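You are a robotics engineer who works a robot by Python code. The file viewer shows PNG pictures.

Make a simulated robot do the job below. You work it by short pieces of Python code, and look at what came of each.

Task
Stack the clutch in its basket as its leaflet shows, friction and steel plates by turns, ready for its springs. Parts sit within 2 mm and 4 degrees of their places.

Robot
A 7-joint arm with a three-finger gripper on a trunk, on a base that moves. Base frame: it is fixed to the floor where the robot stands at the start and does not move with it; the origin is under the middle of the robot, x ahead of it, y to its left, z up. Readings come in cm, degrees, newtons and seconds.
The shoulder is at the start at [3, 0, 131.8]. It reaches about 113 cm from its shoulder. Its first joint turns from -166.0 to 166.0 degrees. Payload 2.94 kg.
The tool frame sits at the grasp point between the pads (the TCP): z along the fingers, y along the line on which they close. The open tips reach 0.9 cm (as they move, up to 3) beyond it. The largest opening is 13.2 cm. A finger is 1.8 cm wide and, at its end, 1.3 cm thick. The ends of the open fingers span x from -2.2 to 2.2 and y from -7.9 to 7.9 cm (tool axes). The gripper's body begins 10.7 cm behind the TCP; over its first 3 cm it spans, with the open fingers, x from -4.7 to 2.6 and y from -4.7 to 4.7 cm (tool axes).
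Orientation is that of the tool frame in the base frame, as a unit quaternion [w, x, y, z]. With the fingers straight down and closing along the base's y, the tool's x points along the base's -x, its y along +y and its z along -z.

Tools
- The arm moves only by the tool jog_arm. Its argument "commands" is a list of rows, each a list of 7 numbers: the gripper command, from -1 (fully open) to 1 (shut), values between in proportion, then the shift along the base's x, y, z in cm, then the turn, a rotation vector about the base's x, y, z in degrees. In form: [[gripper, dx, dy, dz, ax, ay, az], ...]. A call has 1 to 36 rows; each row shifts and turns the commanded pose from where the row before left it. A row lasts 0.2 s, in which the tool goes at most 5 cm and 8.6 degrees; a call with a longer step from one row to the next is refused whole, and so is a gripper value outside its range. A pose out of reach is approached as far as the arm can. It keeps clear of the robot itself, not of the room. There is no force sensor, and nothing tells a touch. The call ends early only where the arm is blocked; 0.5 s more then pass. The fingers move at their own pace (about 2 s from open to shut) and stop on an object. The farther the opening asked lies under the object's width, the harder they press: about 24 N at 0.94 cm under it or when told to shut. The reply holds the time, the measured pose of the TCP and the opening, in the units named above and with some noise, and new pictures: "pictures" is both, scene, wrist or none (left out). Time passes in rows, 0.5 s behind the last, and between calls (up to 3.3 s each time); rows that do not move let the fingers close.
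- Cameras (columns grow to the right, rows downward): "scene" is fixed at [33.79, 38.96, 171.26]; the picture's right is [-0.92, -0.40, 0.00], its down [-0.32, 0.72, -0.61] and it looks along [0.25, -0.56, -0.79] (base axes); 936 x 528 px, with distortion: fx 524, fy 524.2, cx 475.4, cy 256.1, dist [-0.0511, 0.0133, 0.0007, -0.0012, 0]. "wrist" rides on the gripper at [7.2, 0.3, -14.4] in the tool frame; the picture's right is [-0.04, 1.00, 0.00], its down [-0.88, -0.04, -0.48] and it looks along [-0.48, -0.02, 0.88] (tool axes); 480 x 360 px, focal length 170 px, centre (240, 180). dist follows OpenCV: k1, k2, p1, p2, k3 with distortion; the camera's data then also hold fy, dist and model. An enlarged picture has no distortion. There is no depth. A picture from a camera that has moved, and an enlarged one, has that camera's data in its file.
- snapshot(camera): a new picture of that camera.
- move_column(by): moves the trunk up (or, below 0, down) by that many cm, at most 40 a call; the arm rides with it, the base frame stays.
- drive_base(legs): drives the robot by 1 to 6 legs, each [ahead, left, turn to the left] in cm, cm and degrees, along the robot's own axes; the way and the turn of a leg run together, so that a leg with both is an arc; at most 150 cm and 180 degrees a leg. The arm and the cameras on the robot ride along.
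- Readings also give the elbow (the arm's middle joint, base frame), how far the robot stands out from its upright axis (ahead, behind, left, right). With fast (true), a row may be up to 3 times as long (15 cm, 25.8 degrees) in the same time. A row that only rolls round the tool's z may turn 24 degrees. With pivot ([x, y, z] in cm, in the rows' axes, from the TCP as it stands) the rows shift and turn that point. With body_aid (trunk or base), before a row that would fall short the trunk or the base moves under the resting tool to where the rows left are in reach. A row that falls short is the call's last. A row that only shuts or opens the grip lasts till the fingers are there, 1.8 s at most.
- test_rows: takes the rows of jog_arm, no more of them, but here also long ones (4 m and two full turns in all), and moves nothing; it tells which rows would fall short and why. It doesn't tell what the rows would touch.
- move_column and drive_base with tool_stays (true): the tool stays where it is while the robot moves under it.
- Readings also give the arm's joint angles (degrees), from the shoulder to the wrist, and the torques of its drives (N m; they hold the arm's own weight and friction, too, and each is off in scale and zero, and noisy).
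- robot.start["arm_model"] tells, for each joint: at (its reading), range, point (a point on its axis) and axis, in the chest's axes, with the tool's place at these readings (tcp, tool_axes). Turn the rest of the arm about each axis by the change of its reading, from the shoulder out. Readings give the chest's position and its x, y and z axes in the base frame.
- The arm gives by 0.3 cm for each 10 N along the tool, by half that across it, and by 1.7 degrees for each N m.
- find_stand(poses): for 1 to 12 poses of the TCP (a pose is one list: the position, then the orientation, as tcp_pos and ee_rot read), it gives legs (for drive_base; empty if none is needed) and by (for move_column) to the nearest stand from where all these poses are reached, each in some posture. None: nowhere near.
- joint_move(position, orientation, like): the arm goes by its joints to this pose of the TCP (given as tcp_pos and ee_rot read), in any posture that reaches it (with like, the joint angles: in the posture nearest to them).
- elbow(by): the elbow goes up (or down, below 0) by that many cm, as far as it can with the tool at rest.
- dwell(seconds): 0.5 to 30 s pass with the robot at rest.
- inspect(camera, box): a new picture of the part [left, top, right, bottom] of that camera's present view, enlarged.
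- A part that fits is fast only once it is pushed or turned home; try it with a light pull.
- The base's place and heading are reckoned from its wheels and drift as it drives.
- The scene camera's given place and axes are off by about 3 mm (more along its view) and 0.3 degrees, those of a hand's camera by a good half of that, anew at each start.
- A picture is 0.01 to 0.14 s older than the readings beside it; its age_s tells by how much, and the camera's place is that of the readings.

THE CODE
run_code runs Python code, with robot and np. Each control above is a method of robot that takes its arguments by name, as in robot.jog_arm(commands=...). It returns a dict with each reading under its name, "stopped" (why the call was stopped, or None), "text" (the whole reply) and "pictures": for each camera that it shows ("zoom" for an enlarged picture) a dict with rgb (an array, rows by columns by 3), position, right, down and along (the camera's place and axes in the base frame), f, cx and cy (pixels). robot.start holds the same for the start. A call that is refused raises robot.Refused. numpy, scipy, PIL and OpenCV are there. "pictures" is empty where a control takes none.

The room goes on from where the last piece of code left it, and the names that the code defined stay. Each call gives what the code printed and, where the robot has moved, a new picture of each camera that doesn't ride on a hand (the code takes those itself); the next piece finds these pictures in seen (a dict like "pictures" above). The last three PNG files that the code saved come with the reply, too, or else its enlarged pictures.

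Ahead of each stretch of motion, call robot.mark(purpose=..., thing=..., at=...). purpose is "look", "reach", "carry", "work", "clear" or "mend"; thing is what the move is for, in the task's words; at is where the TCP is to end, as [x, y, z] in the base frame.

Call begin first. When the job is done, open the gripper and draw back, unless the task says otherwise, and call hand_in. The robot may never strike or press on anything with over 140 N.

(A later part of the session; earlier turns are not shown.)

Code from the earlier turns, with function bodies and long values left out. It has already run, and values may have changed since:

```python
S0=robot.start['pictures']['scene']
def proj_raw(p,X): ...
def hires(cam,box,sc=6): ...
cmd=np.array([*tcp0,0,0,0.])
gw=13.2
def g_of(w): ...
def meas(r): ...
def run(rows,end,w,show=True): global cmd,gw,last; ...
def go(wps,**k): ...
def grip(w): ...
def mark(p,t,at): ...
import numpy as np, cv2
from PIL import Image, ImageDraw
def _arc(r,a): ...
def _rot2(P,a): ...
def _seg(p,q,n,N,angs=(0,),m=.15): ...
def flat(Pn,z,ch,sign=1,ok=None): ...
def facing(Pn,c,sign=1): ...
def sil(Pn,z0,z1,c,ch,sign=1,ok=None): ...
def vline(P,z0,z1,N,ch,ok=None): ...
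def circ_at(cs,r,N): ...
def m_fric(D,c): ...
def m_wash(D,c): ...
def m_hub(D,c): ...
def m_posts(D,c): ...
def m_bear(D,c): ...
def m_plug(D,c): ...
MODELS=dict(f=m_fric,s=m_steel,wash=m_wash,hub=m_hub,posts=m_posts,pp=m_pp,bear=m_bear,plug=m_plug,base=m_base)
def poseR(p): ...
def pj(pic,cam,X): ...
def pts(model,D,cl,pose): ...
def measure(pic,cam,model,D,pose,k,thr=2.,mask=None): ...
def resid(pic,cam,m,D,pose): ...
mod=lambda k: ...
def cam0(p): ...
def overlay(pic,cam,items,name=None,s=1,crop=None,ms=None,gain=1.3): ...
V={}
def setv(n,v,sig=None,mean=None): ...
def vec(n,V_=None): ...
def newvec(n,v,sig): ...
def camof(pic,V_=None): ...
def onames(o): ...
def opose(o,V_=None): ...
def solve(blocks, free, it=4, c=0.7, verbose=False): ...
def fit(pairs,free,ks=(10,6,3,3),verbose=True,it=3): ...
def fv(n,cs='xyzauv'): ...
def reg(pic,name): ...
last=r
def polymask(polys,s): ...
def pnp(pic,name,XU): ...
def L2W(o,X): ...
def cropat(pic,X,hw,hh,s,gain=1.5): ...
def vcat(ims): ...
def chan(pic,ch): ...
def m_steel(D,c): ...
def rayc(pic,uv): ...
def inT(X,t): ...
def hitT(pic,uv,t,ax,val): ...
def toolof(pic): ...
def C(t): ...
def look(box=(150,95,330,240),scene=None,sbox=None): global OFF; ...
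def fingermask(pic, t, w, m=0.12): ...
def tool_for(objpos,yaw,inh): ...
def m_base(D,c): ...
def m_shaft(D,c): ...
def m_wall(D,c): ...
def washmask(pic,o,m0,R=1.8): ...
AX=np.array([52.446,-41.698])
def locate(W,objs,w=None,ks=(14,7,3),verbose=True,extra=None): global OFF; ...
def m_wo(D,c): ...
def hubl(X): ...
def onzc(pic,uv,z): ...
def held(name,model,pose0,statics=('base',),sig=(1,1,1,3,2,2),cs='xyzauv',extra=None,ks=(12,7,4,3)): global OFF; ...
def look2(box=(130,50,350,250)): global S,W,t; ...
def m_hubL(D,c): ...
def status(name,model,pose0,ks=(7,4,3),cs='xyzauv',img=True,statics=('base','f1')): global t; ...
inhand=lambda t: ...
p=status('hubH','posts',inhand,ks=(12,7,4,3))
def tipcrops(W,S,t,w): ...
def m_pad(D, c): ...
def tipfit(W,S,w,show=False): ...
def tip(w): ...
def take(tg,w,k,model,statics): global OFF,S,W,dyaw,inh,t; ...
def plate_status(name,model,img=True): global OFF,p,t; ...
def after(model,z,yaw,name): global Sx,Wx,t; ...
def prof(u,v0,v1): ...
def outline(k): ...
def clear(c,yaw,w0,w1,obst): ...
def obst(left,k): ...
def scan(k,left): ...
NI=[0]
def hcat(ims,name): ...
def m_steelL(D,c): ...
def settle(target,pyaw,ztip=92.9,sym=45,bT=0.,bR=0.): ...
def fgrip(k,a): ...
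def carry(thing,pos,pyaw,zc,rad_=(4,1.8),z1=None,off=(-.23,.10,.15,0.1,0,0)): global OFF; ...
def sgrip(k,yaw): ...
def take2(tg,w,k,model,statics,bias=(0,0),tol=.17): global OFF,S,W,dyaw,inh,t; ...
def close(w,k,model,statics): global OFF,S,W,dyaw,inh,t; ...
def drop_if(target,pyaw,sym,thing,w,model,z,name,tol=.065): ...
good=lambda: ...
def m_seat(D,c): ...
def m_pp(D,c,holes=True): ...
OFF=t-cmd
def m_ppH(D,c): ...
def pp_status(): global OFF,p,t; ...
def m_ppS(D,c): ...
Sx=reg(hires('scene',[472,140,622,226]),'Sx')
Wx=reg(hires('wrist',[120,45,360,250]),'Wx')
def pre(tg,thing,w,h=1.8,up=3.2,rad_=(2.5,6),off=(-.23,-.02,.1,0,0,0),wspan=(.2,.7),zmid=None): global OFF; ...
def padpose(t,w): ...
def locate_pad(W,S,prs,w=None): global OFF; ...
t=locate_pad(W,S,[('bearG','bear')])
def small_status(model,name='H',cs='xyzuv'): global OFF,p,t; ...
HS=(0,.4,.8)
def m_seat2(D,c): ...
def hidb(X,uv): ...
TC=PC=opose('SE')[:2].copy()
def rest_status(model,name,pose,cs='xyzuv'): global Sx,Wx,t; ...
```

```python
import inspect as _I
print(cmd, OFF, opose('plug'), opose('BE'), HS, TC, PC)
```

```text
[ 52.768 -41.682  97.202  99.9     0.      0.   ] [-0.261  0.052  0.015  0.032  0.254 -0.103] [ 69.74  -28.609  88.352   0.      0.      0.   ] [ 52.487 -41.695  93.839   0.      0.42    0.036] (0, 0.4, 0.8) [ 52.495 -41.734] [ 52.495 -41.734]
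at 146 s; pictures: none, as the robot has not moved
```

```python
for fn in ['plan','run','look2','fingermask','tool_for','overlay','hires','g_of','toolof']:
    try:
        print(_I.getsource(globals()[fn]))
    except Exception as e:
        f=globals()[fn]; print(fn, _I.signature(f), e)
print(MODELS.keys())
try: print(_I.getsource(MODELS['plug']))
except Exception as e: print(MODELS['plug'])
print({k:round(v,3) for k,v in V.items() if k.startswith('g_')})
u,v=proj_raw(S0,np.array([69.74,-28.61,88.0]))[0]
print(u,v)
Sq=reg(hires('scene',[u-40,v-30,u+40,v+30]),'Sq')
a,_=cropat(Sq,[69.74,-28.61,88.0],150,120,3)
a.save('plug0.png')
```

```text
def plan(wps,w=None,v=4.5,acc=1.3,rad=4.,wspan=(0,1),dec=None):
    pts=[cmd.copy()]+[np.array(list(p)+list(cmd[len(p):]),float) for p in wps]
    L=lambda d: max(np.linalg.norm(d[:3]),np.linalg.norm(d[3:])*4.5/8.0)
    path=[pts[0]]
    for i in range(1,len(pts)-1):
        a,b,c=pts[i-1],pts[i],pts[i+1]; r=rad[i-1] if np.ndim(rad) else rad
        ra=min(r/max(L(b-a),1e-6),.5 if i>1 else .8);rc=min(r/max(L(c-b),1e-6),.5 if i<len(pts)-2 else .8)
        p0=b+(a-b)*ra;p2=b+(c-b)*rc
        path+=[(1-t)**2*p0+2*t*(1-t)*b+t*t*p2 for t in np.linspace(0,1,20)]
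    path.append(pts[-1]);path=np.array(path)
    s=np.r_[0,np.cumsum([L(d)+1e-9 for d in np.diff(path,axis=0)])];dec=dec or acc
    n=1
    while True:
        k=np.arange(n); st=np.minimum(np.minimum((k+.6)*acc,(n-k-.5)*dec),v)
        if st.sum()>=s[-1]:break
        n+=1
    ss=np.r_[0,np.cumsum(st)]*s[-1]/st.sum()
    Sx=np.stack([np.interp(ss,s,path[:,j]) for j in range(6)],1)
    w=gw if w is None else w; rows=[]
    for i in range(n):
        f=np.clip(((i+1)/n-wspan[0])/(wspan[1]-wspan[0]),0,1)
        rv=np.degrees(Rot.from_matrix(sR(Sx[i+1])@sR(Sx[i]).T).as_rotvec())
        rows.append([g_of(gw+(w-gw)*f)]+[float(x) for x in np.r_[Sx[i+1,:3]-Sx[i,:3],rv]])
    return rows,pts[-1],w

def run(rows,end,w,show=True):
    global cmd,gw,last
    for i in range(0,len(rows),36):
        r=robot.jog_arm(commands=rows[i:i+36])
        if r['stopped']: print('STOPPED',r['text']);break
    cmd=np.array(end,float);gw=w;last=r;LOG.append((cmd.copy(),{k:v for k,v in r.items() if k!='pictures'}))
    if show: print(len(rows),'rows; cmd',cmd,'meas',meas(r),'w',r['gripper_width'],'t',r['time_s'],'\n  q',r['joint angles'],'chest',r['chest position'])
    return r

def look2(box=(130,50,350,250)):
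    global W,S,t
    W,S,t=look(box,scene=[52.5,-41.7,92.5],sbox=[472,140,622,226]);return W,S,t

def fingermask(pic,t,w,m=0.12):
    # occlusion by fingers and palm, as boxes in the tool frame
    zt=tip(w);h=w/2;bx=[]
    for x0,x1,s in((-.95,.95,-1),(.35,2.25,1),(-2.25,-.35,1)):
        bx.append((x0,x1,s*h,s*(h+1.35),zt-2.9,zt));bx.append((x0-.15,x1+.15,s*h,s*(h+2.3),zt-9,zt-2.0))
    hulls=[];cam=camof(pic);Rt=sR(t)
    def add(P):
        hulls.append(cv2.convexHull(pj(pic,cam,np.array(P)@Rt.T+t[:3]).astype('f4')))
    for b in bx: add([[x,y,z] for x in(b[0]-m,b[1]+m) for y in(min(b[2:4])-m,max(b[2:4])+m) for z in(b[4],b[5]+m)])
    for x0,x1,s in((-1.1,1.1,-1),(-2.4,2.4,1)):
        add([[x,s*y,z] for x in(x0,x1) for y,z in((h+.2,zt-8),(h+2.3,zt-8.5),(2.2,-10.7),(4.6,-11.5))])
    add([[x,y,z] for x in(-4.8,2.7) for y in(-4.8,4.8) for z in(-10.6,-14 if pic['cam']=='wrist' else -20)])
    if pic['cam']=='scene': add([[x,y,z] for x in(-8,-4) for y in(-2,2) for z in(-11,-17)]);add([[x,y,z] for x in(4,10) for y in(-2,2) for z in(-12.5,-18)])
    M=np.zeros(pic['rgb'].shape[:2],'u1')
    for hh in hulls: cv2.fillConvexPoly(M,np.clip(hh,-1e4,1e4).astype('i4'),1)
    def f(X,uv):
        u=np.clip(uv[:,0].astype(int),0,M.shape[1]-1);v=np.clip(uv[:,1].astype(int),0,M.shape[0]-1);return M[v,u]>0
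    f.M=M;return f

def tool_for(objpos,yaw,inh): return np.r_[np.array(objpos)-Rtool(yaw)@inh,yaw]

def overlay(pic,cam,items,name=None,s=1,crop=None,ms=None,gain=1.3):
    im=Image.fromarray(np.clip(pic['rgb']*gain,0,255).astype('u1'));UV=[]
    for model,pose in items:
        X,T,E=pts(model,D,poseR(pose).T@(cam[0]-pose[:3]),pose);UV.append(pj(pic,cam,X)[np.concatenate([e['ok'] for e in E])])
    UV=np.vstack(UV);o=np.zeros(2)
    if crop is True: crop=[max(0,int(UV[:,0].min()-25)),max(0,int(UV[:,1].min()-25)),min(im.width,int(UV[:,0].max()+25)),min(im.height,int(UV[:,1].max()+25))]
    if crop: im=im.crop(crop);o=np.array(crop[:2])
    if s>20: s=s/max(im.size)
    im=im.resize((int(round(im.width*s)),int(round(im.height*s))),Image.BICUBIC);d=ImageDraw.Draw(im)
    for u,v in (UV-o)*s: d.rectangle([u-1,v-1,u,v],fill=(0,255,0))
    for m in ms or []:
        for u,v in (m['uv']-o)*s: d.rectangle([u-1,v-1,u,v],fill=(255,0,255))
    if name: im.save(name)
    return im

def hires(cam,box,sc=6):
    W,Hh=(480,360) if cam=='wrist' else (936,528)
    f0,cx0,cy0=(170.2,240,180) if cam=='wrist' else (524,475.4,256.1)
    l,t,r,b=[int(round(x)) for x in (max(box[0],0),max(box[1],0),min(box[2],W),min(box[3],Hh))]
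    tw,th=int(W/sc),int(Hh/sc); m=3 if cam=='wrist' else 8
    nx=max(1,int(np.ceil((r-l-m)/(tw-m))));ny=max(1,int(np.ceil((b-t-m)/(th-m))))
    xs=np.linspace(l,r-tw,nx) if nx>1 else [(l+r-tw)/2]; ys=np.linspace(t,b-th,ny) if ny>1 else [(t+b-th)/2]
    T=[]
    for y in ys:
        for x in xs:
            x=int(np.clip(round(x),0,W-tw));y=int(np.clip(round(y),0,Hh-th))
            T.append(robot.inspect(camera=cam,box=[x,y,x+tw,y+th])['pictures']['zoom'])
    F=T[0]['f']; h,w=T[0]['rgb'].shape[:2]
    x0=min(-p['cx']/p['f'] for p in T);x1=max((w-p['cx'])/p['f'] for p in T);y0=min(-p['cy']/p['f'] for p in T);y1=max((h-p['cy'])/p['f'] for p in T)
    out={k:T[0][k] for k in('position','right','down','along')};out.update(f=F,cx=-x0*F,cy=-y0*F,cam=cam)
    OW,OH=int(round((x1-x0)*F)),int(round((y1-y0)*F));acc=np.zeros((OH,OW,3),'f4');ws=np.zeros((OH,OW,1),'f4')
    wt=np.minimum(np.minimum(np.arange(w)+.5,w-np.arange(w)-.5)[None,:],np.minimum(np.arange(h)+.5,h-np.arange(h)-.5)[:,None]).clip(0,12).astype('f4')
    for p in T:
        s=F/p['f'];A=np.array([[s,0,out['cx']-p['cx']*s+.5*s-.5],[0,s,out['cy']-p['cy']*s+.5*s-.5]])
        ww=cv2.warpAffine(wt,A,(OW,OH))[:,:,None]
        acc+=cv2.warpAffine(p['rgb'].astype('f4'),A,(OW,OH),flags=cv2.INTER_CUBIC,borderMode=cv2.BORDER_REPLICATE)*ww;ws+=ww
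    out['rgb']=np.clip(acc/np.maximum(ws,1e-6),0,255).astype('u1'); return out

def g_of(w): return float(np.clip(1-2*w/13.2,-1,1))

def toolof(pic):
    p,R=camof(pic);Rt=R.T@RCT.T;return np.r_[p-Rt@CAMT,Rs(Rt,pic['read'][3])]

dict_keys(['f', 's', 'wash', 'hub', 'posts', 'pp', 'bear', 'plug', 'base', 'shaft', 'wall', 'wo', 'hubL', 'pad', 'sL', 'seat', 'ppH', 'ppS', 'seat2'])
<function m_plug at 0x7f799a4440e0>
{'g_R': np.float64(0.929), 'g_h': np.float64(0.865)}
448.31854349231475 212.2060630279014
at 146 s; pictures: plug0.png
```

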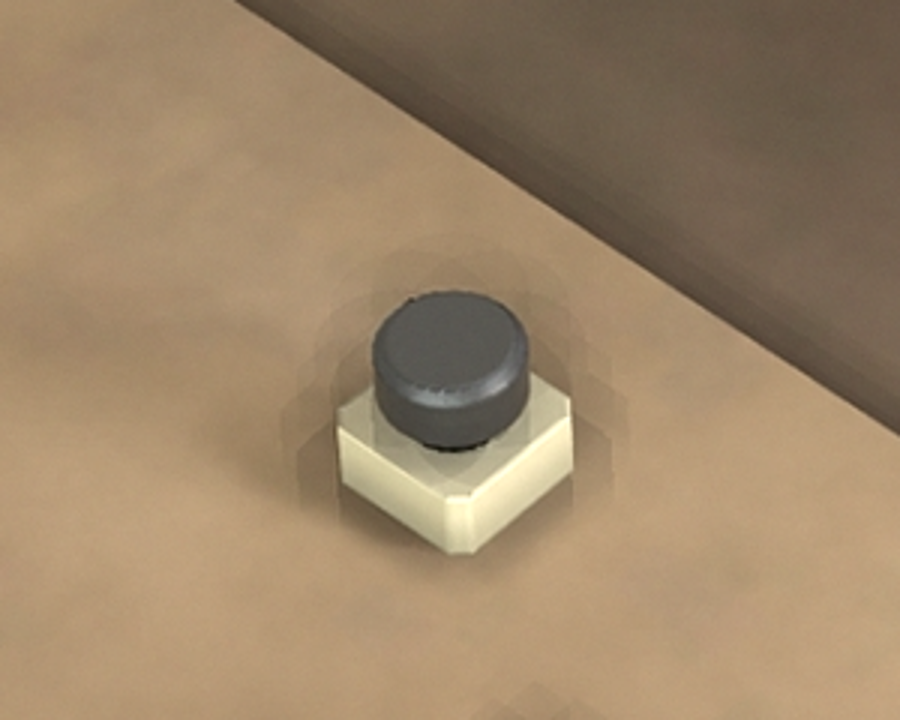

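```python
print(tip(1.8),tip(3.56),gw)
pl_=opose('plug');tg=[pl_[0],pl_[1],pl_[2]-.6+tip(1.8),107]
print(tg)
ok=pre(tg,'push piece',gw,h=1.5,up=3.0,off=(-.33,-.06,.02,0,0,0))
if ok:
    W,S,t=look((170,110,310,240),scene=[69.74,-28.61,89.2])
    a,_=cropat(W,[69.74,-28.61,88.35],200,200,2);b,_=cropat(S,[69.74,-28.61,89],200,200,2)
    hcat([a,b],'')
```

```text
2.6664327208629492 2.756544692800653 3.6
[np.float64(69.73978976042194), np.float64(-28.609010397545678), np.float64(90.41844436607676), 107]
11 rows; cmd [ 70.07  -28.549  91.898 107.      0.      0.   ] meas [ 69.78  -28.45   91.91  106.833   0.297   0.208] w 3.56 t 148.5 
  q [23.3, 52.3, 25.2, 58.6, 0.3, 43.8, -130.4] chest [0.79, -0.17, 131.62]
W52 tool [ 69.839 -28.548  92.008 106.79    0.278   0.096] read-tool [-0.059  0.098 -0.098  0.043  0.019  0.111] off [-0.231  0.001  0.11  -0.21   0.278  0.096]
at 149 s; pictures: scene, v046.png
```

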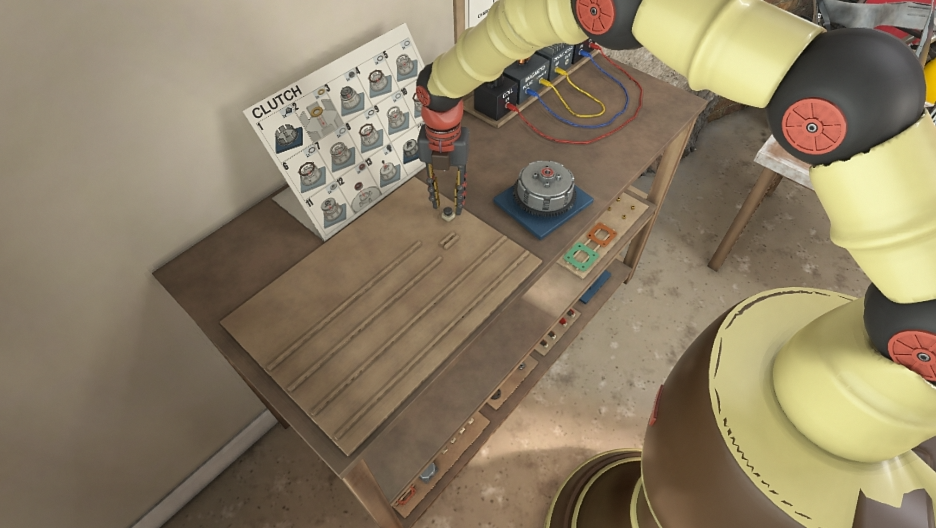

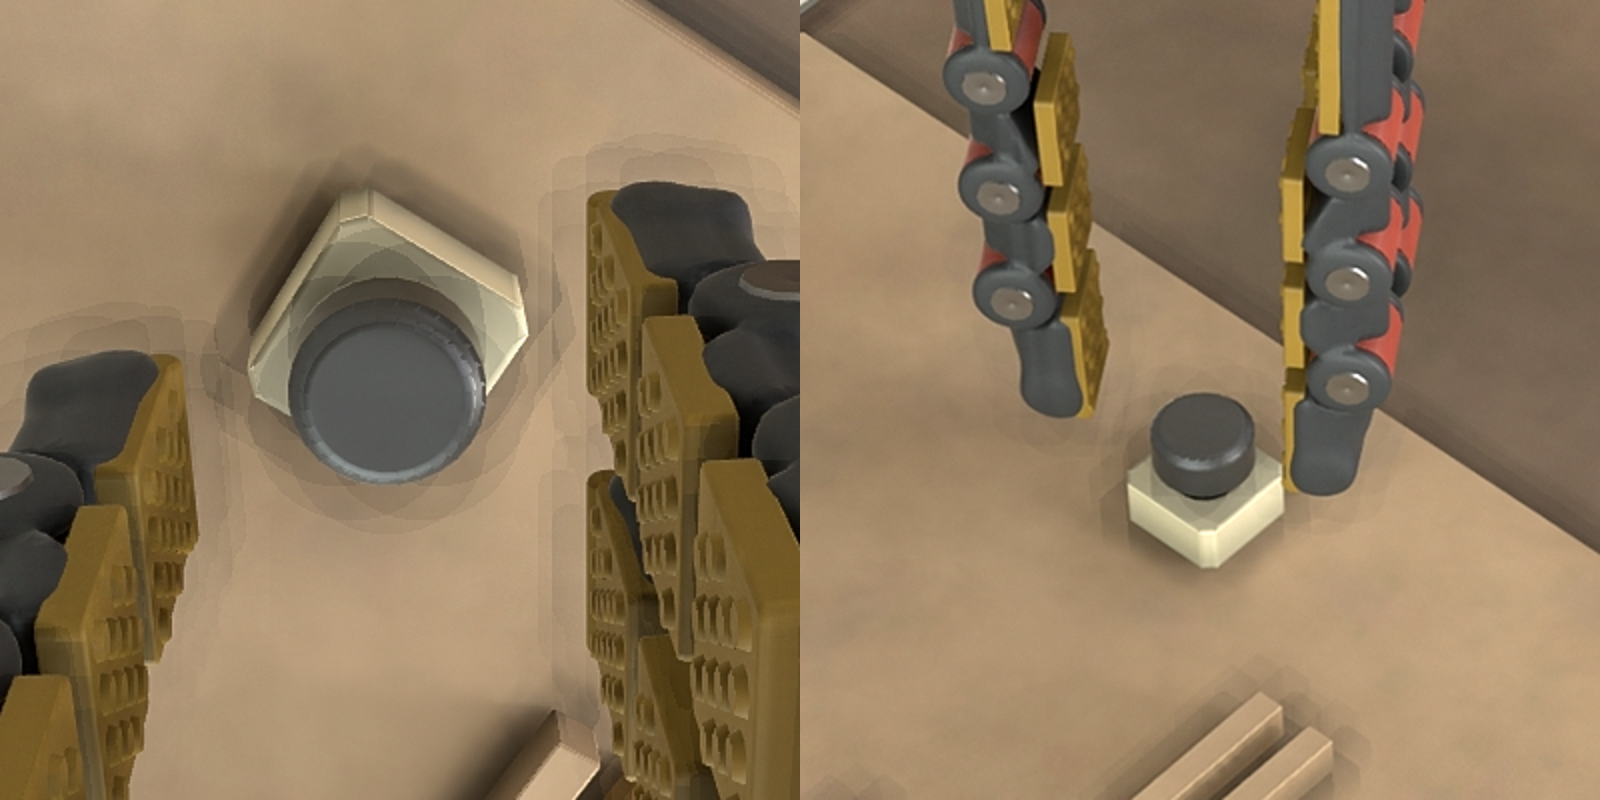

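```python
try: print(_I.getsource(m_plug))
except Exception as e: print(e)
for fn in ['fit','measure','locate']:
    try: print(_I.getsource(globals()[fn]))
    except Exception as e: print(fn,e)
t=locate_pad(W,S,[('plug','plug')])
print('plug in tool',inT(opose('plug')[:3],t))
hcat([overlay(W,camof(W),[('plug',opose('plug'))],s=700,crop=True),overlay(S,camof(S),[('plug',opose('plug')),('pad',padpose(t,W['w']))],s=700,crop=True)],'')
```

```text
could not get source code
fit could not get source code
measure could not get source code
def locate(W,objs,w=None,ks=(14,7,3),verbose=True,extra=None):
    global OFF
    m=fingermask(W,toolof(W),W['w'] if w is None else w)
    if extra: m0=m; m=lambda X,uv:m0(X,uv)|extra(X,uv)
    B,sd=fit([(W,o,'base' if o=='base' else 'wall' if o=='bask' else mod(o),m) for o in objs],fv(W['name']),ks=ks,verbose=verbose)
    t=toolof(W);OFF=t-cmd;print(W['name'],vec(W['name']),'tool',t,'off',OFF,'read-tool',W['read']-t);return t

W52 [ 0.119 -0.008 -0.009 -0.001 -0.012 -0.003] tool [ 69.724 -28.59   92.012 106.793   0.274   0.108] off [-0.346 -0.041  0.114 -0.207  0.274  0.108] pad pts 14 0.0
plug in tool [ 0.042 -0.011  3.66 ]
at 149 s; pictures: v047.png
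```

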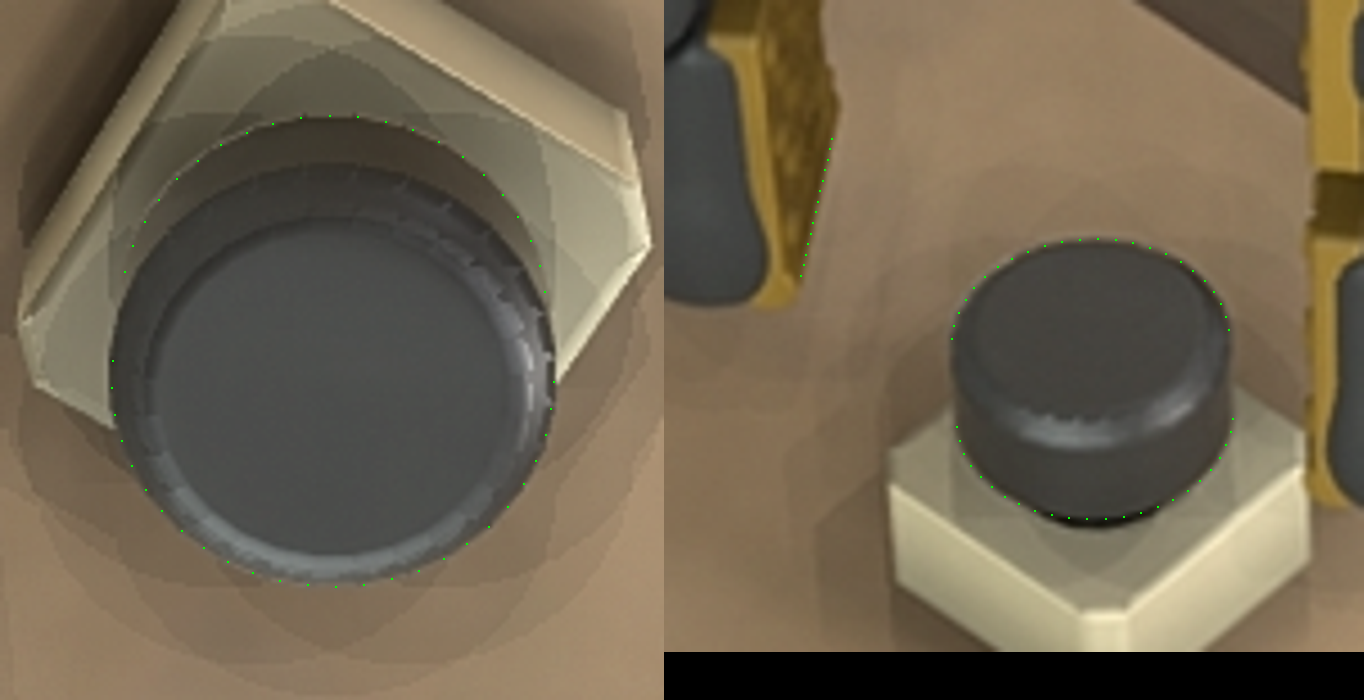

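```python
go([C(tg)],acc=.55,dec=.4)
W,S,t=look((170,110,310,240),scene=[69.74,-28.61,89.2])
t=locate_pad(W,S,[('plug','plug')])
print('plug in tool',inT(opose('plug')[:3],t),'tips z when shut',t[2]-tip(1.8))
a,_=cropat(W,[69.74,-28.61,88.35],200,200,2);b,_=cropat(S,[69.74,-28.61,89],200,200,2)
hcat([a,b],'')
```

```text
4 rows; cmd [ 70.086 -28.568  90.305 107.207  -0.274  -0.108] meas [ 69.95  -28.57   90.39  106.833  -0.252   0.045] w 3.56 t 149.7 
  q [23.2, 53.7, 25.5, 57.8, -0.1, 42.5, -129.9] chest [0.78, -0.17, 131.62]
W53 tool [ 69.843 -28.634  90.319 106.859  -0.093  -0.031] read-tool [ 0.107  0.064  0.071 -0.026 -0.159  0.075] off [-0.243 -0.066  0.014 -0.348  0.181  0.077]
W53 [ 0.071  0.043 -0.033  0.006 -0.008 -0.003] tool [ 69.766 -28.629  90.369 106.86   -0.089  -0.021] off [-0.32  -0.061  0.064 -0.347  0.185  0.087] pad pts 14 0.04
plug in tool [-0.03   0.019  2.017] tips z when shut 87.70234618277777
at 150 s; pictures: scene, v048.png
```

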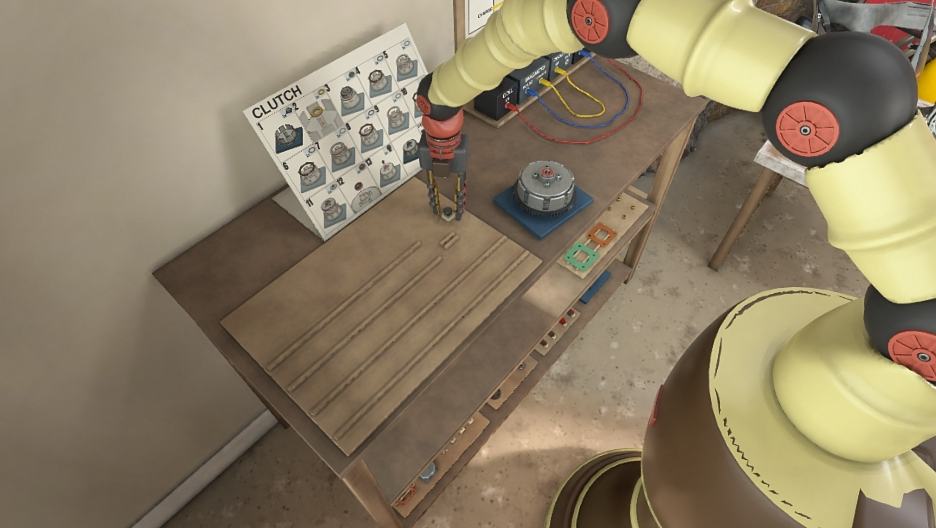

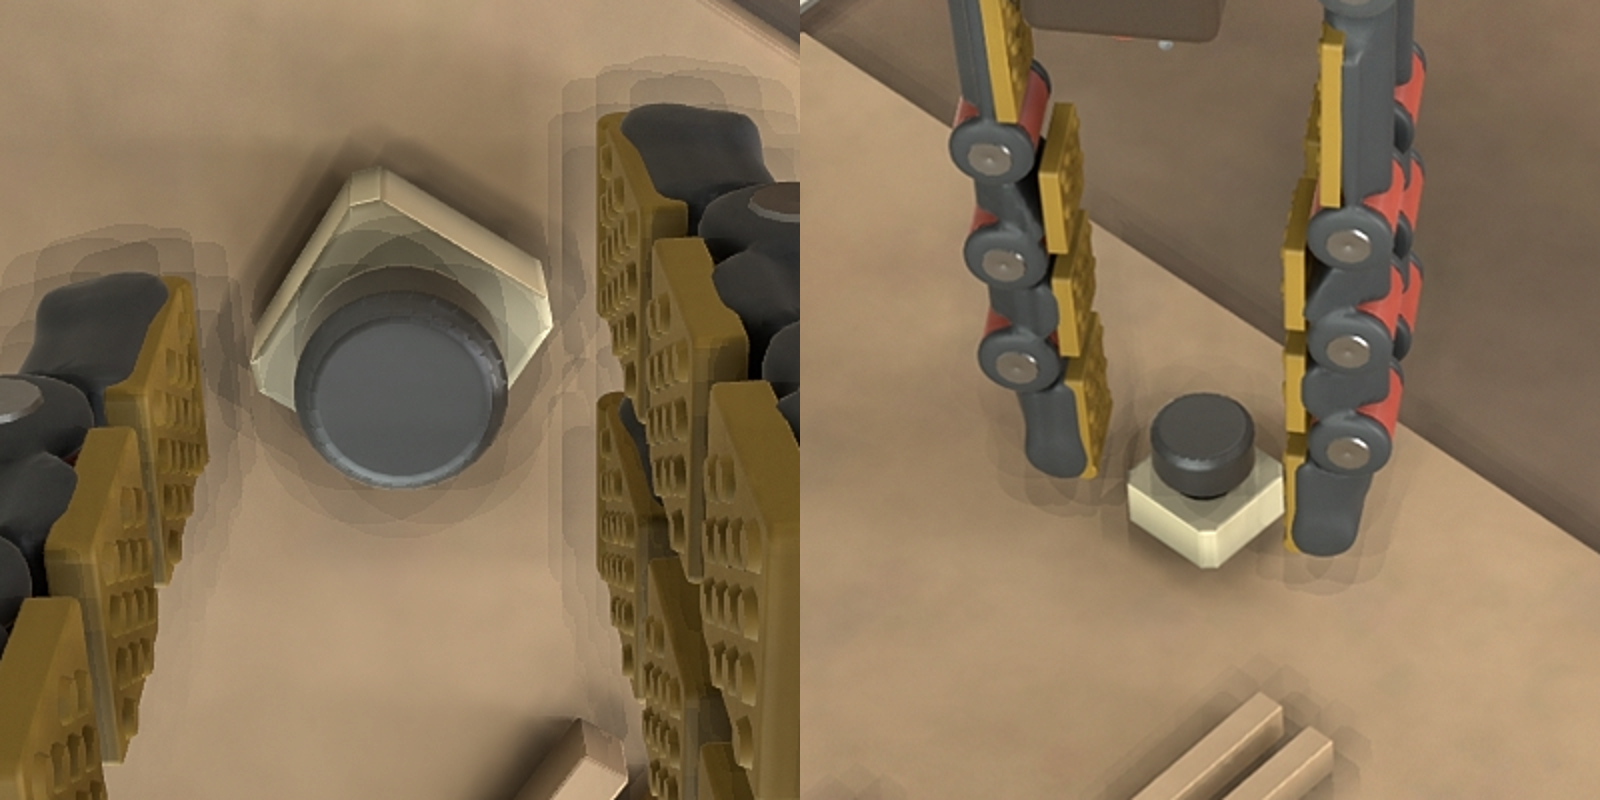

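```python
grip(1.25)
W,S,t=look((170,110,310,240),scene=[69.74,-28.61,89.2])
print(W['w'],last['joint torques'])
a,_=cropat(W,[69.74,-28.61,88.35],200,200,2);b,_=cropat(S,[69.74,-28.61,89],200,200,2)
hcat([a,b],'')
```

```text
1 rows; cmd [ 70.086 -28.568  90.305 107.207  -0.274  -0.108] meas [ 69.95  -28.61   90.38  107.406  -0.16   -0.025] w 1.79 t 150.7 
  q [23.2, 53.8, 25.5, 57.8, -0.1, 42.6, -130.5] chest [0.79, -0.16, 131.62]
W54 tool [ 69.904 -28.782  90.267 107.461  -0.047   0.032] read-tool [ 0.046  0.172  0.113 -0.055 -0.114 -0.056] off [-0.182 -0.213 -0.038  0.254  0.227  0.14 ]
1.79 [-1.69, -39.9, -21.48, -11.39, 0.12, 0.06, 0.05]
at 151 s; pictures: scene, v049.png
```

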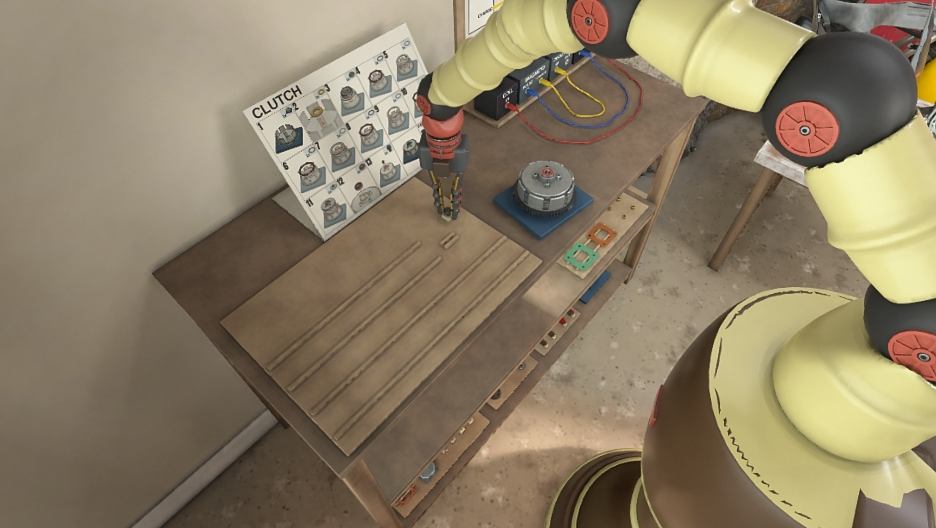

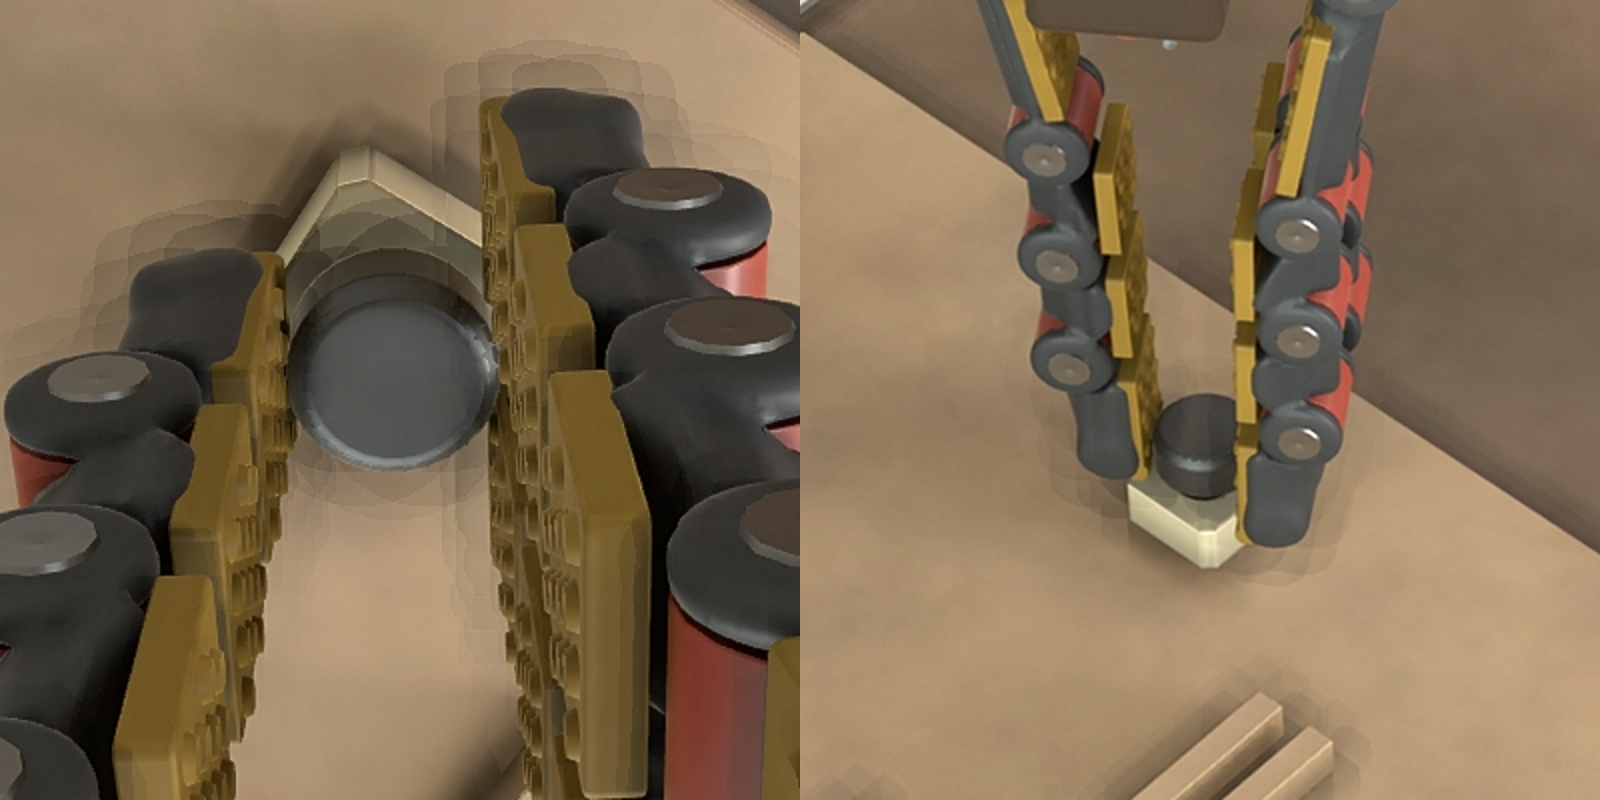

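```python
inh=np.array([0.0,0.05,2.02]);dyaw=0
BEp=opose('BE');TC=BEp[:2].copy();HS=(0,-.45,-.9)
ok=carry('push piece',[TC[0],TC[1],97.35],100,99.0,rad_=(3,2),z1=93.3,off=(-.27,.05,.03,0.1,0,0))
if ok:
    look2((120,45,360,250))
    a,_=cropat(W,[TC[0],TC[1],96.0],260,260,2);b,_=cropat(S,[TC[0],TC[1],96],130,130,4)
    hcat([a,b],'')
```

```text
12 rows; cmd [ 52.806 -41.736  99.34   99.9     0.      0.   ] meas [ 52.51  -41.76   99.44  100.139   0.074   0.088] w 1.79 t 153.4 
  q [40.2, 34.5, 30.9, 75.1, 0.0, 39.4, -140.4] chest [0.65, -0.41, 131.68]
W55 tool [ 52.632 -41.77   99.153 100.232   0.146   0.211] read-tool [-0.122  0.01   0.287 -0.092 -0.073 -0.123] off [-0.174 -0.034 -0.187  0.332  0.146  0.211]
at 153 s; pictures: scene
```

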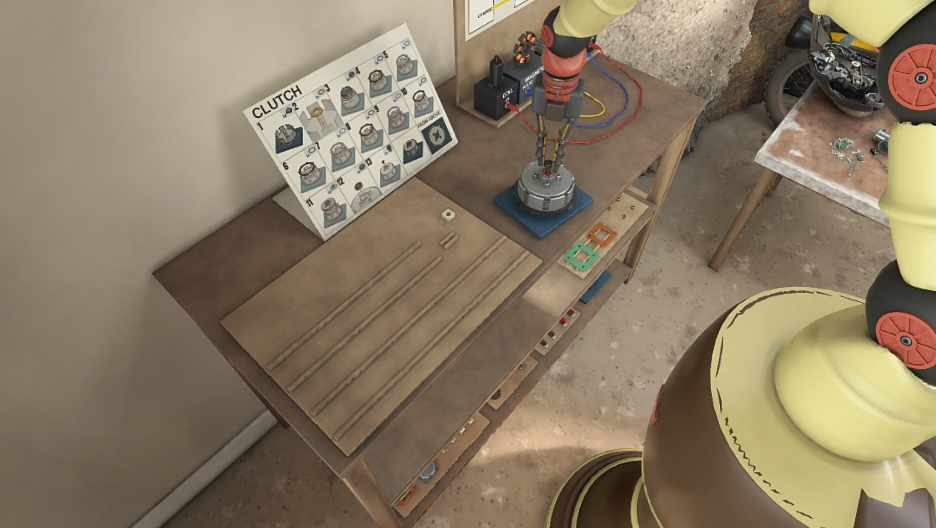

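```python
a,ia=cropat(W,[TC[0],TC[1],96.0],260,260,2);b,ib=cropat(S,[TC[0],TC[1],96],130,130,4)
print(a.size,b.size,NI,ia,ib)
hcat([a,b],'')
```

```text
(1040, 1040) (1040, 1040) [50] (np.int64(466), np.int64(451), 2) (np.int64(342), np.int64(41), 4)
at 153 s; pictures: none, as the robot has not moved
```

```python
a,ia=cropat(W,[TC[0],TC[1],96.0],200,200,2);b,ib=cropat(S,[TC[0],TC[1],95.6],100,100,4)
print(ia,ib)
hcat([a,b],'')
```

```text
(np.int64(526), np.int64(511), 2) (np.int64(370), np.int64(79), 4)
at 153 s; pictures: v052.png
```

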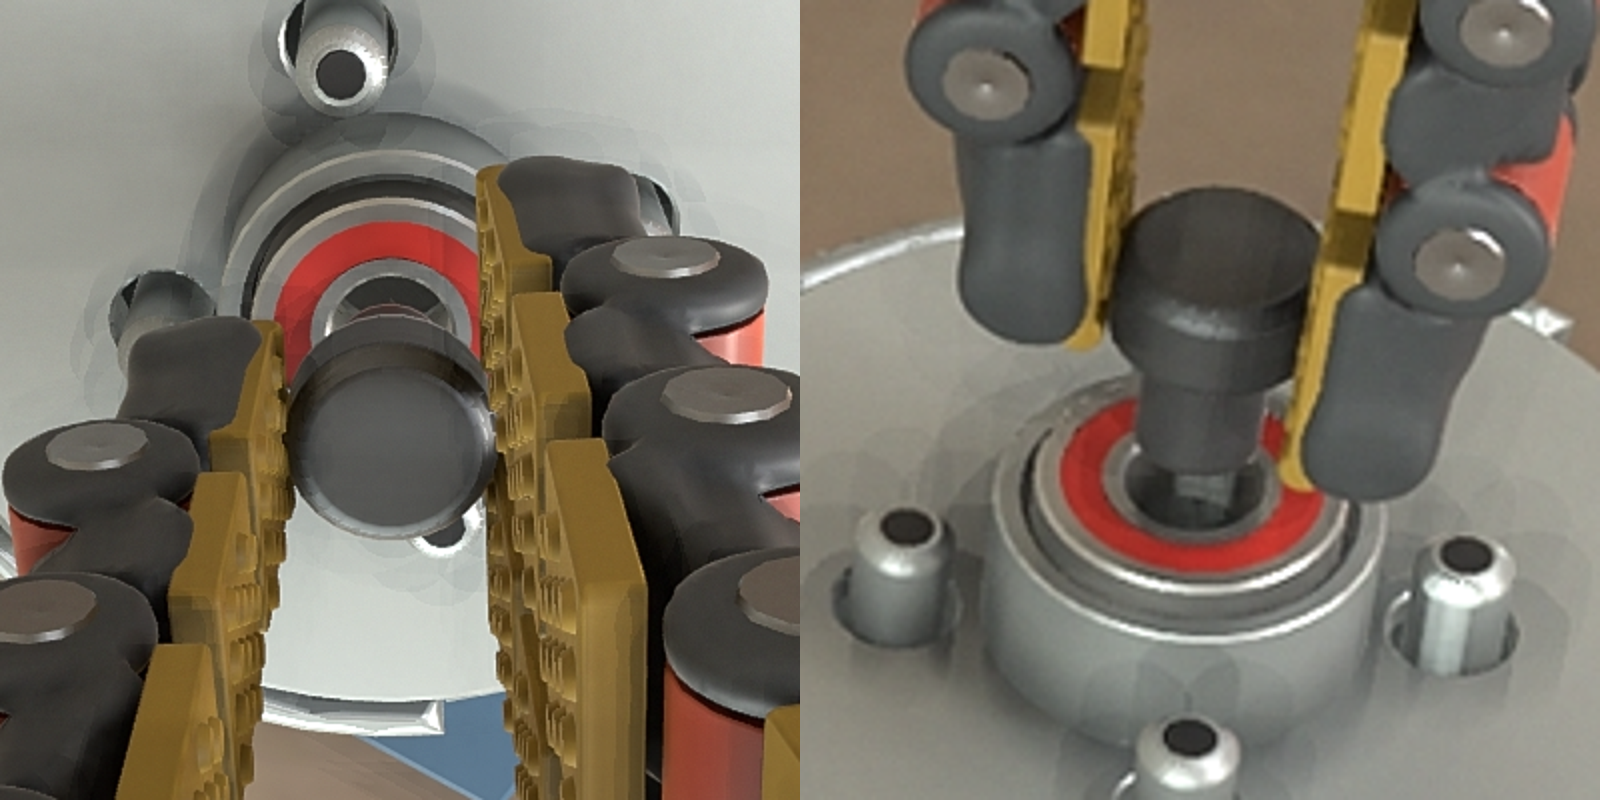

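```python
small_status('plug',name='HG',cs='xyzuv')
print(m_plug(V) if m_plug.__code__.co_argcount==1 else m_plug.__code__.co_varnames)
```

```text
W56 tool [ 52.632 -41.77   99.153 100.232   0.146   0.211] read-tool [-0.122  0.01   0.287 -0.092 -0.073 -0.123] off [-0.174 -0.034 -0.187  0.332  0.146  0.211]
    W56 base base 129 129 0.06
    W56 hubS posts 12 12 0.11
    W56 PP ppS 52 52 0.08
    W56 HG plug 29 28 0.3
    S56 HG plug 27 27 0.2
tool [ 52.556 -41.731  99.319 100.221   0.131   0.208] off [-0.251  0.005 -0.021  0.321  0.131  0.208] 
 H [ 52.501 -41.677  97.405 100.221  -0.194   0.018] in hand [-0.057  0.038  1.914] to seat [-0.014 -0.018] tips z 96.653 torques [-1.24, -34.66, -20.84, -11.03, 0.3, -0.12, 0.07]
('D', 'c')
at 153 s; pictures: v053.png
```

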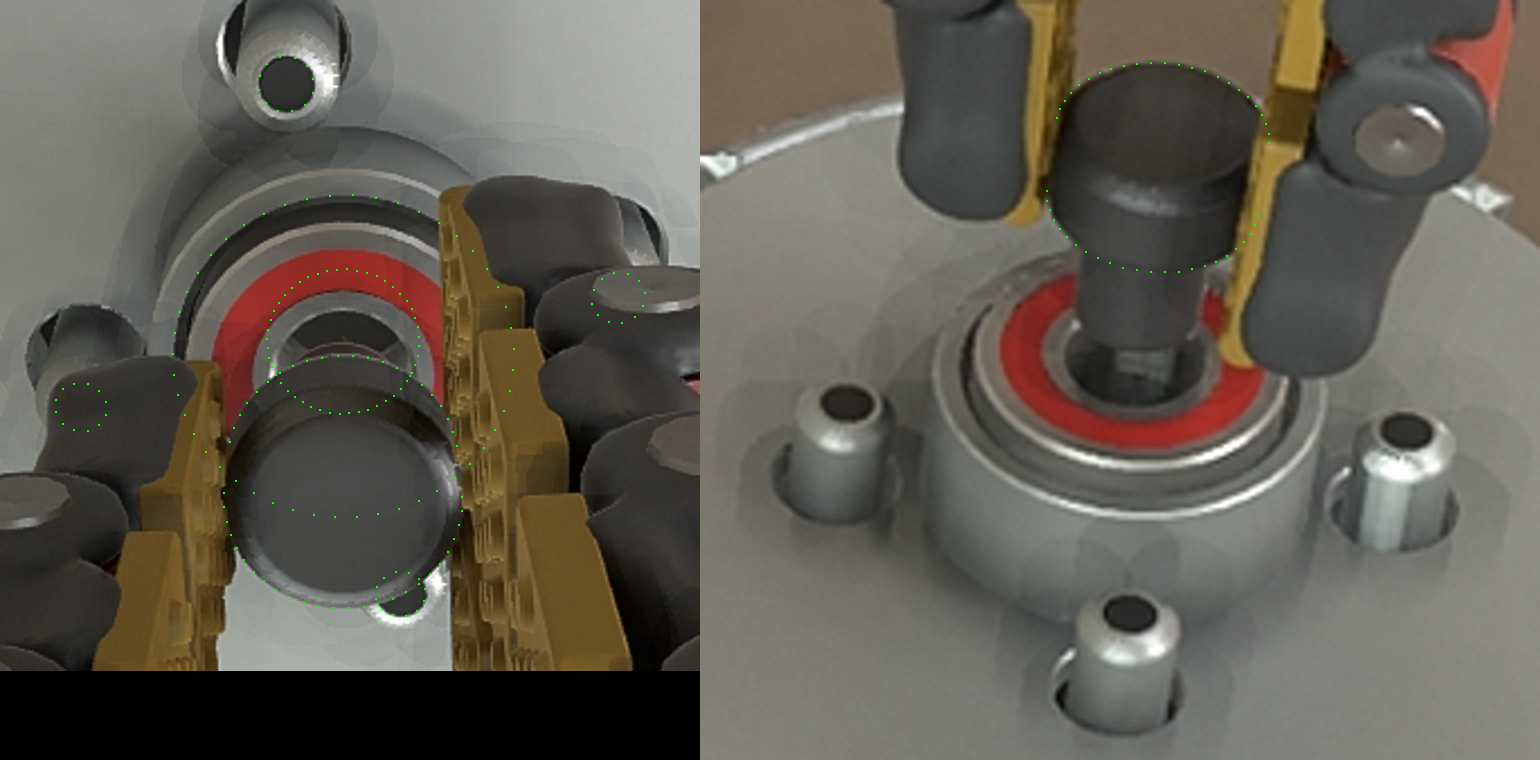

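```python
def circ(c,R,n=90):
    a=np.linspace(0,2*np.pi,n,endpoint=False);return np.c_[c[0]+R*np.cos(a),c[1]+R*np.sin(a),np.full(n,c[2])]
def drawc(pic,X0,hw,hh,s,cs,gain=2.0):
    im,(u0,v0,s)=cropat(pic,X0,hw,hh,s,gain);d=ImageDraw.Draw(im)
    for c,R,col in cs:
        for u,v in (pj(pic,camof(pic),circ(c,R,60))-[u0,v0])*s: d.rectangle([u-1,v-1,u,v],fill=col)
    return im
a,_=cropat(S,[TC[0],TC[1],95.8],55,60,7,2.2)
b=drawc(S,[TC[0],TC[1],95.8],55,60,7,[(p[:3]-[0,0,.87],.93,(0,255,0)),(p[:3]-[0,0,1.95],.55,(255,255,0)),([*TC,94.66],.6,(0,255,255))],2.2)
hcat([a,b],'')
```

```text
at 153 s; pictures: v054.png
```

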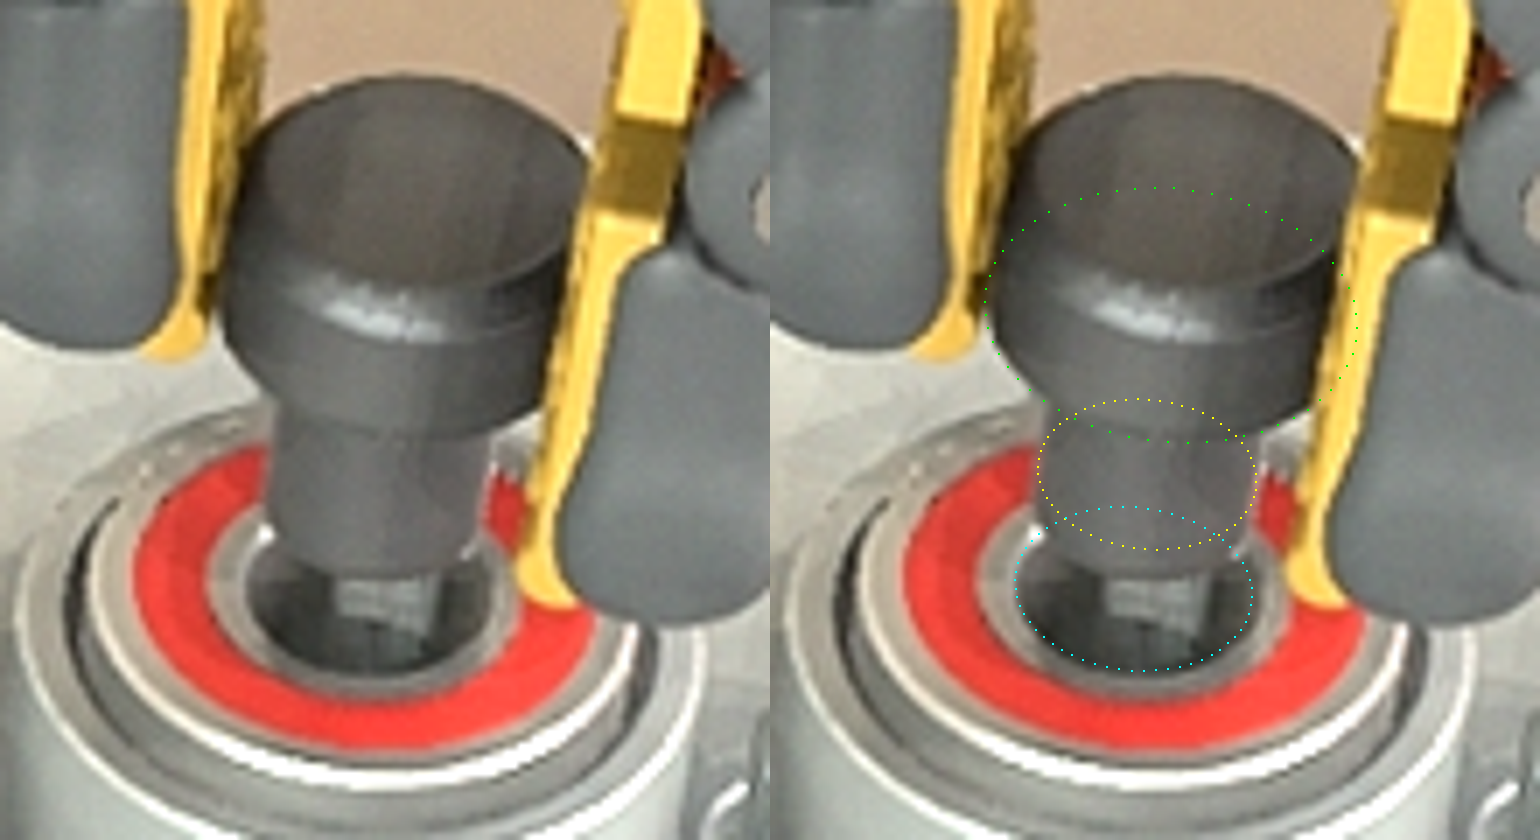

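```python
go([cmd+np.array([-.02,-.035,-.82,0,0,0])],acc=.25,dec=.15,v=.3)
small_status('plug',name='HG',cs='xyzuv')
a,_=cropat(S,[TC[0],TC[1],95.4],55,55,7,2.2)
b=drawc(S,[TC[0],TC[1],95.4],55,55,7,[(p[:3]-[0,0,.87],.93,(0,255,0)),(p[:3]-[0,0,2.16],.55,(255,255,0)),([*TC,94.66],.6,(0,255,255))],2.2)
hcat([a,b],'')
```

```text
5 rows; cmd [ 52.786 -41.771  98.52   99.9     0.      0.   ] meas [ 52.59  -41.7    98.58   99.655   0.235   0.101] w 1.79 t 154.5 
  q [40.2, 35.1, 31.0, 74.8, 0.1, 39.0, -140.0] chest [0.62, -0.41, 131.68]
W57 tool [ 52.577 -41.81   98.573  99.725   0.07    0.166] read-tool [ 0.013  0.11   0.007 -0.07   0.165 -0.065] off [-0.21  -0.039  0.053 -0.175  0.07   0.166]
    W57 base base 127 127 0.05
    W57 hubS posts 12 12 0.08
    W57 PP ppS 52 52 0.08
    W57 HG plug 20 11 0.97
    S57 HG plug 20 20 0.1
tool [ 52.503 -41.733  98.546  99.721   0.137   0.205] off [-0.283  0.039  0.026 -0.179  0.137  0.205] 
 H [ 52.457 -41.783  96.549  99.72   -0.025  -0.076] in hand [0.048 0.048 1.997] to seat [0.03  0.088] tips z 95.88 torques [-1.94, -34.66, -20.44, -10.76, 0.23, -0.02, 0.14]
at 155 s; pictures: scene, v055.png, v056.png
```

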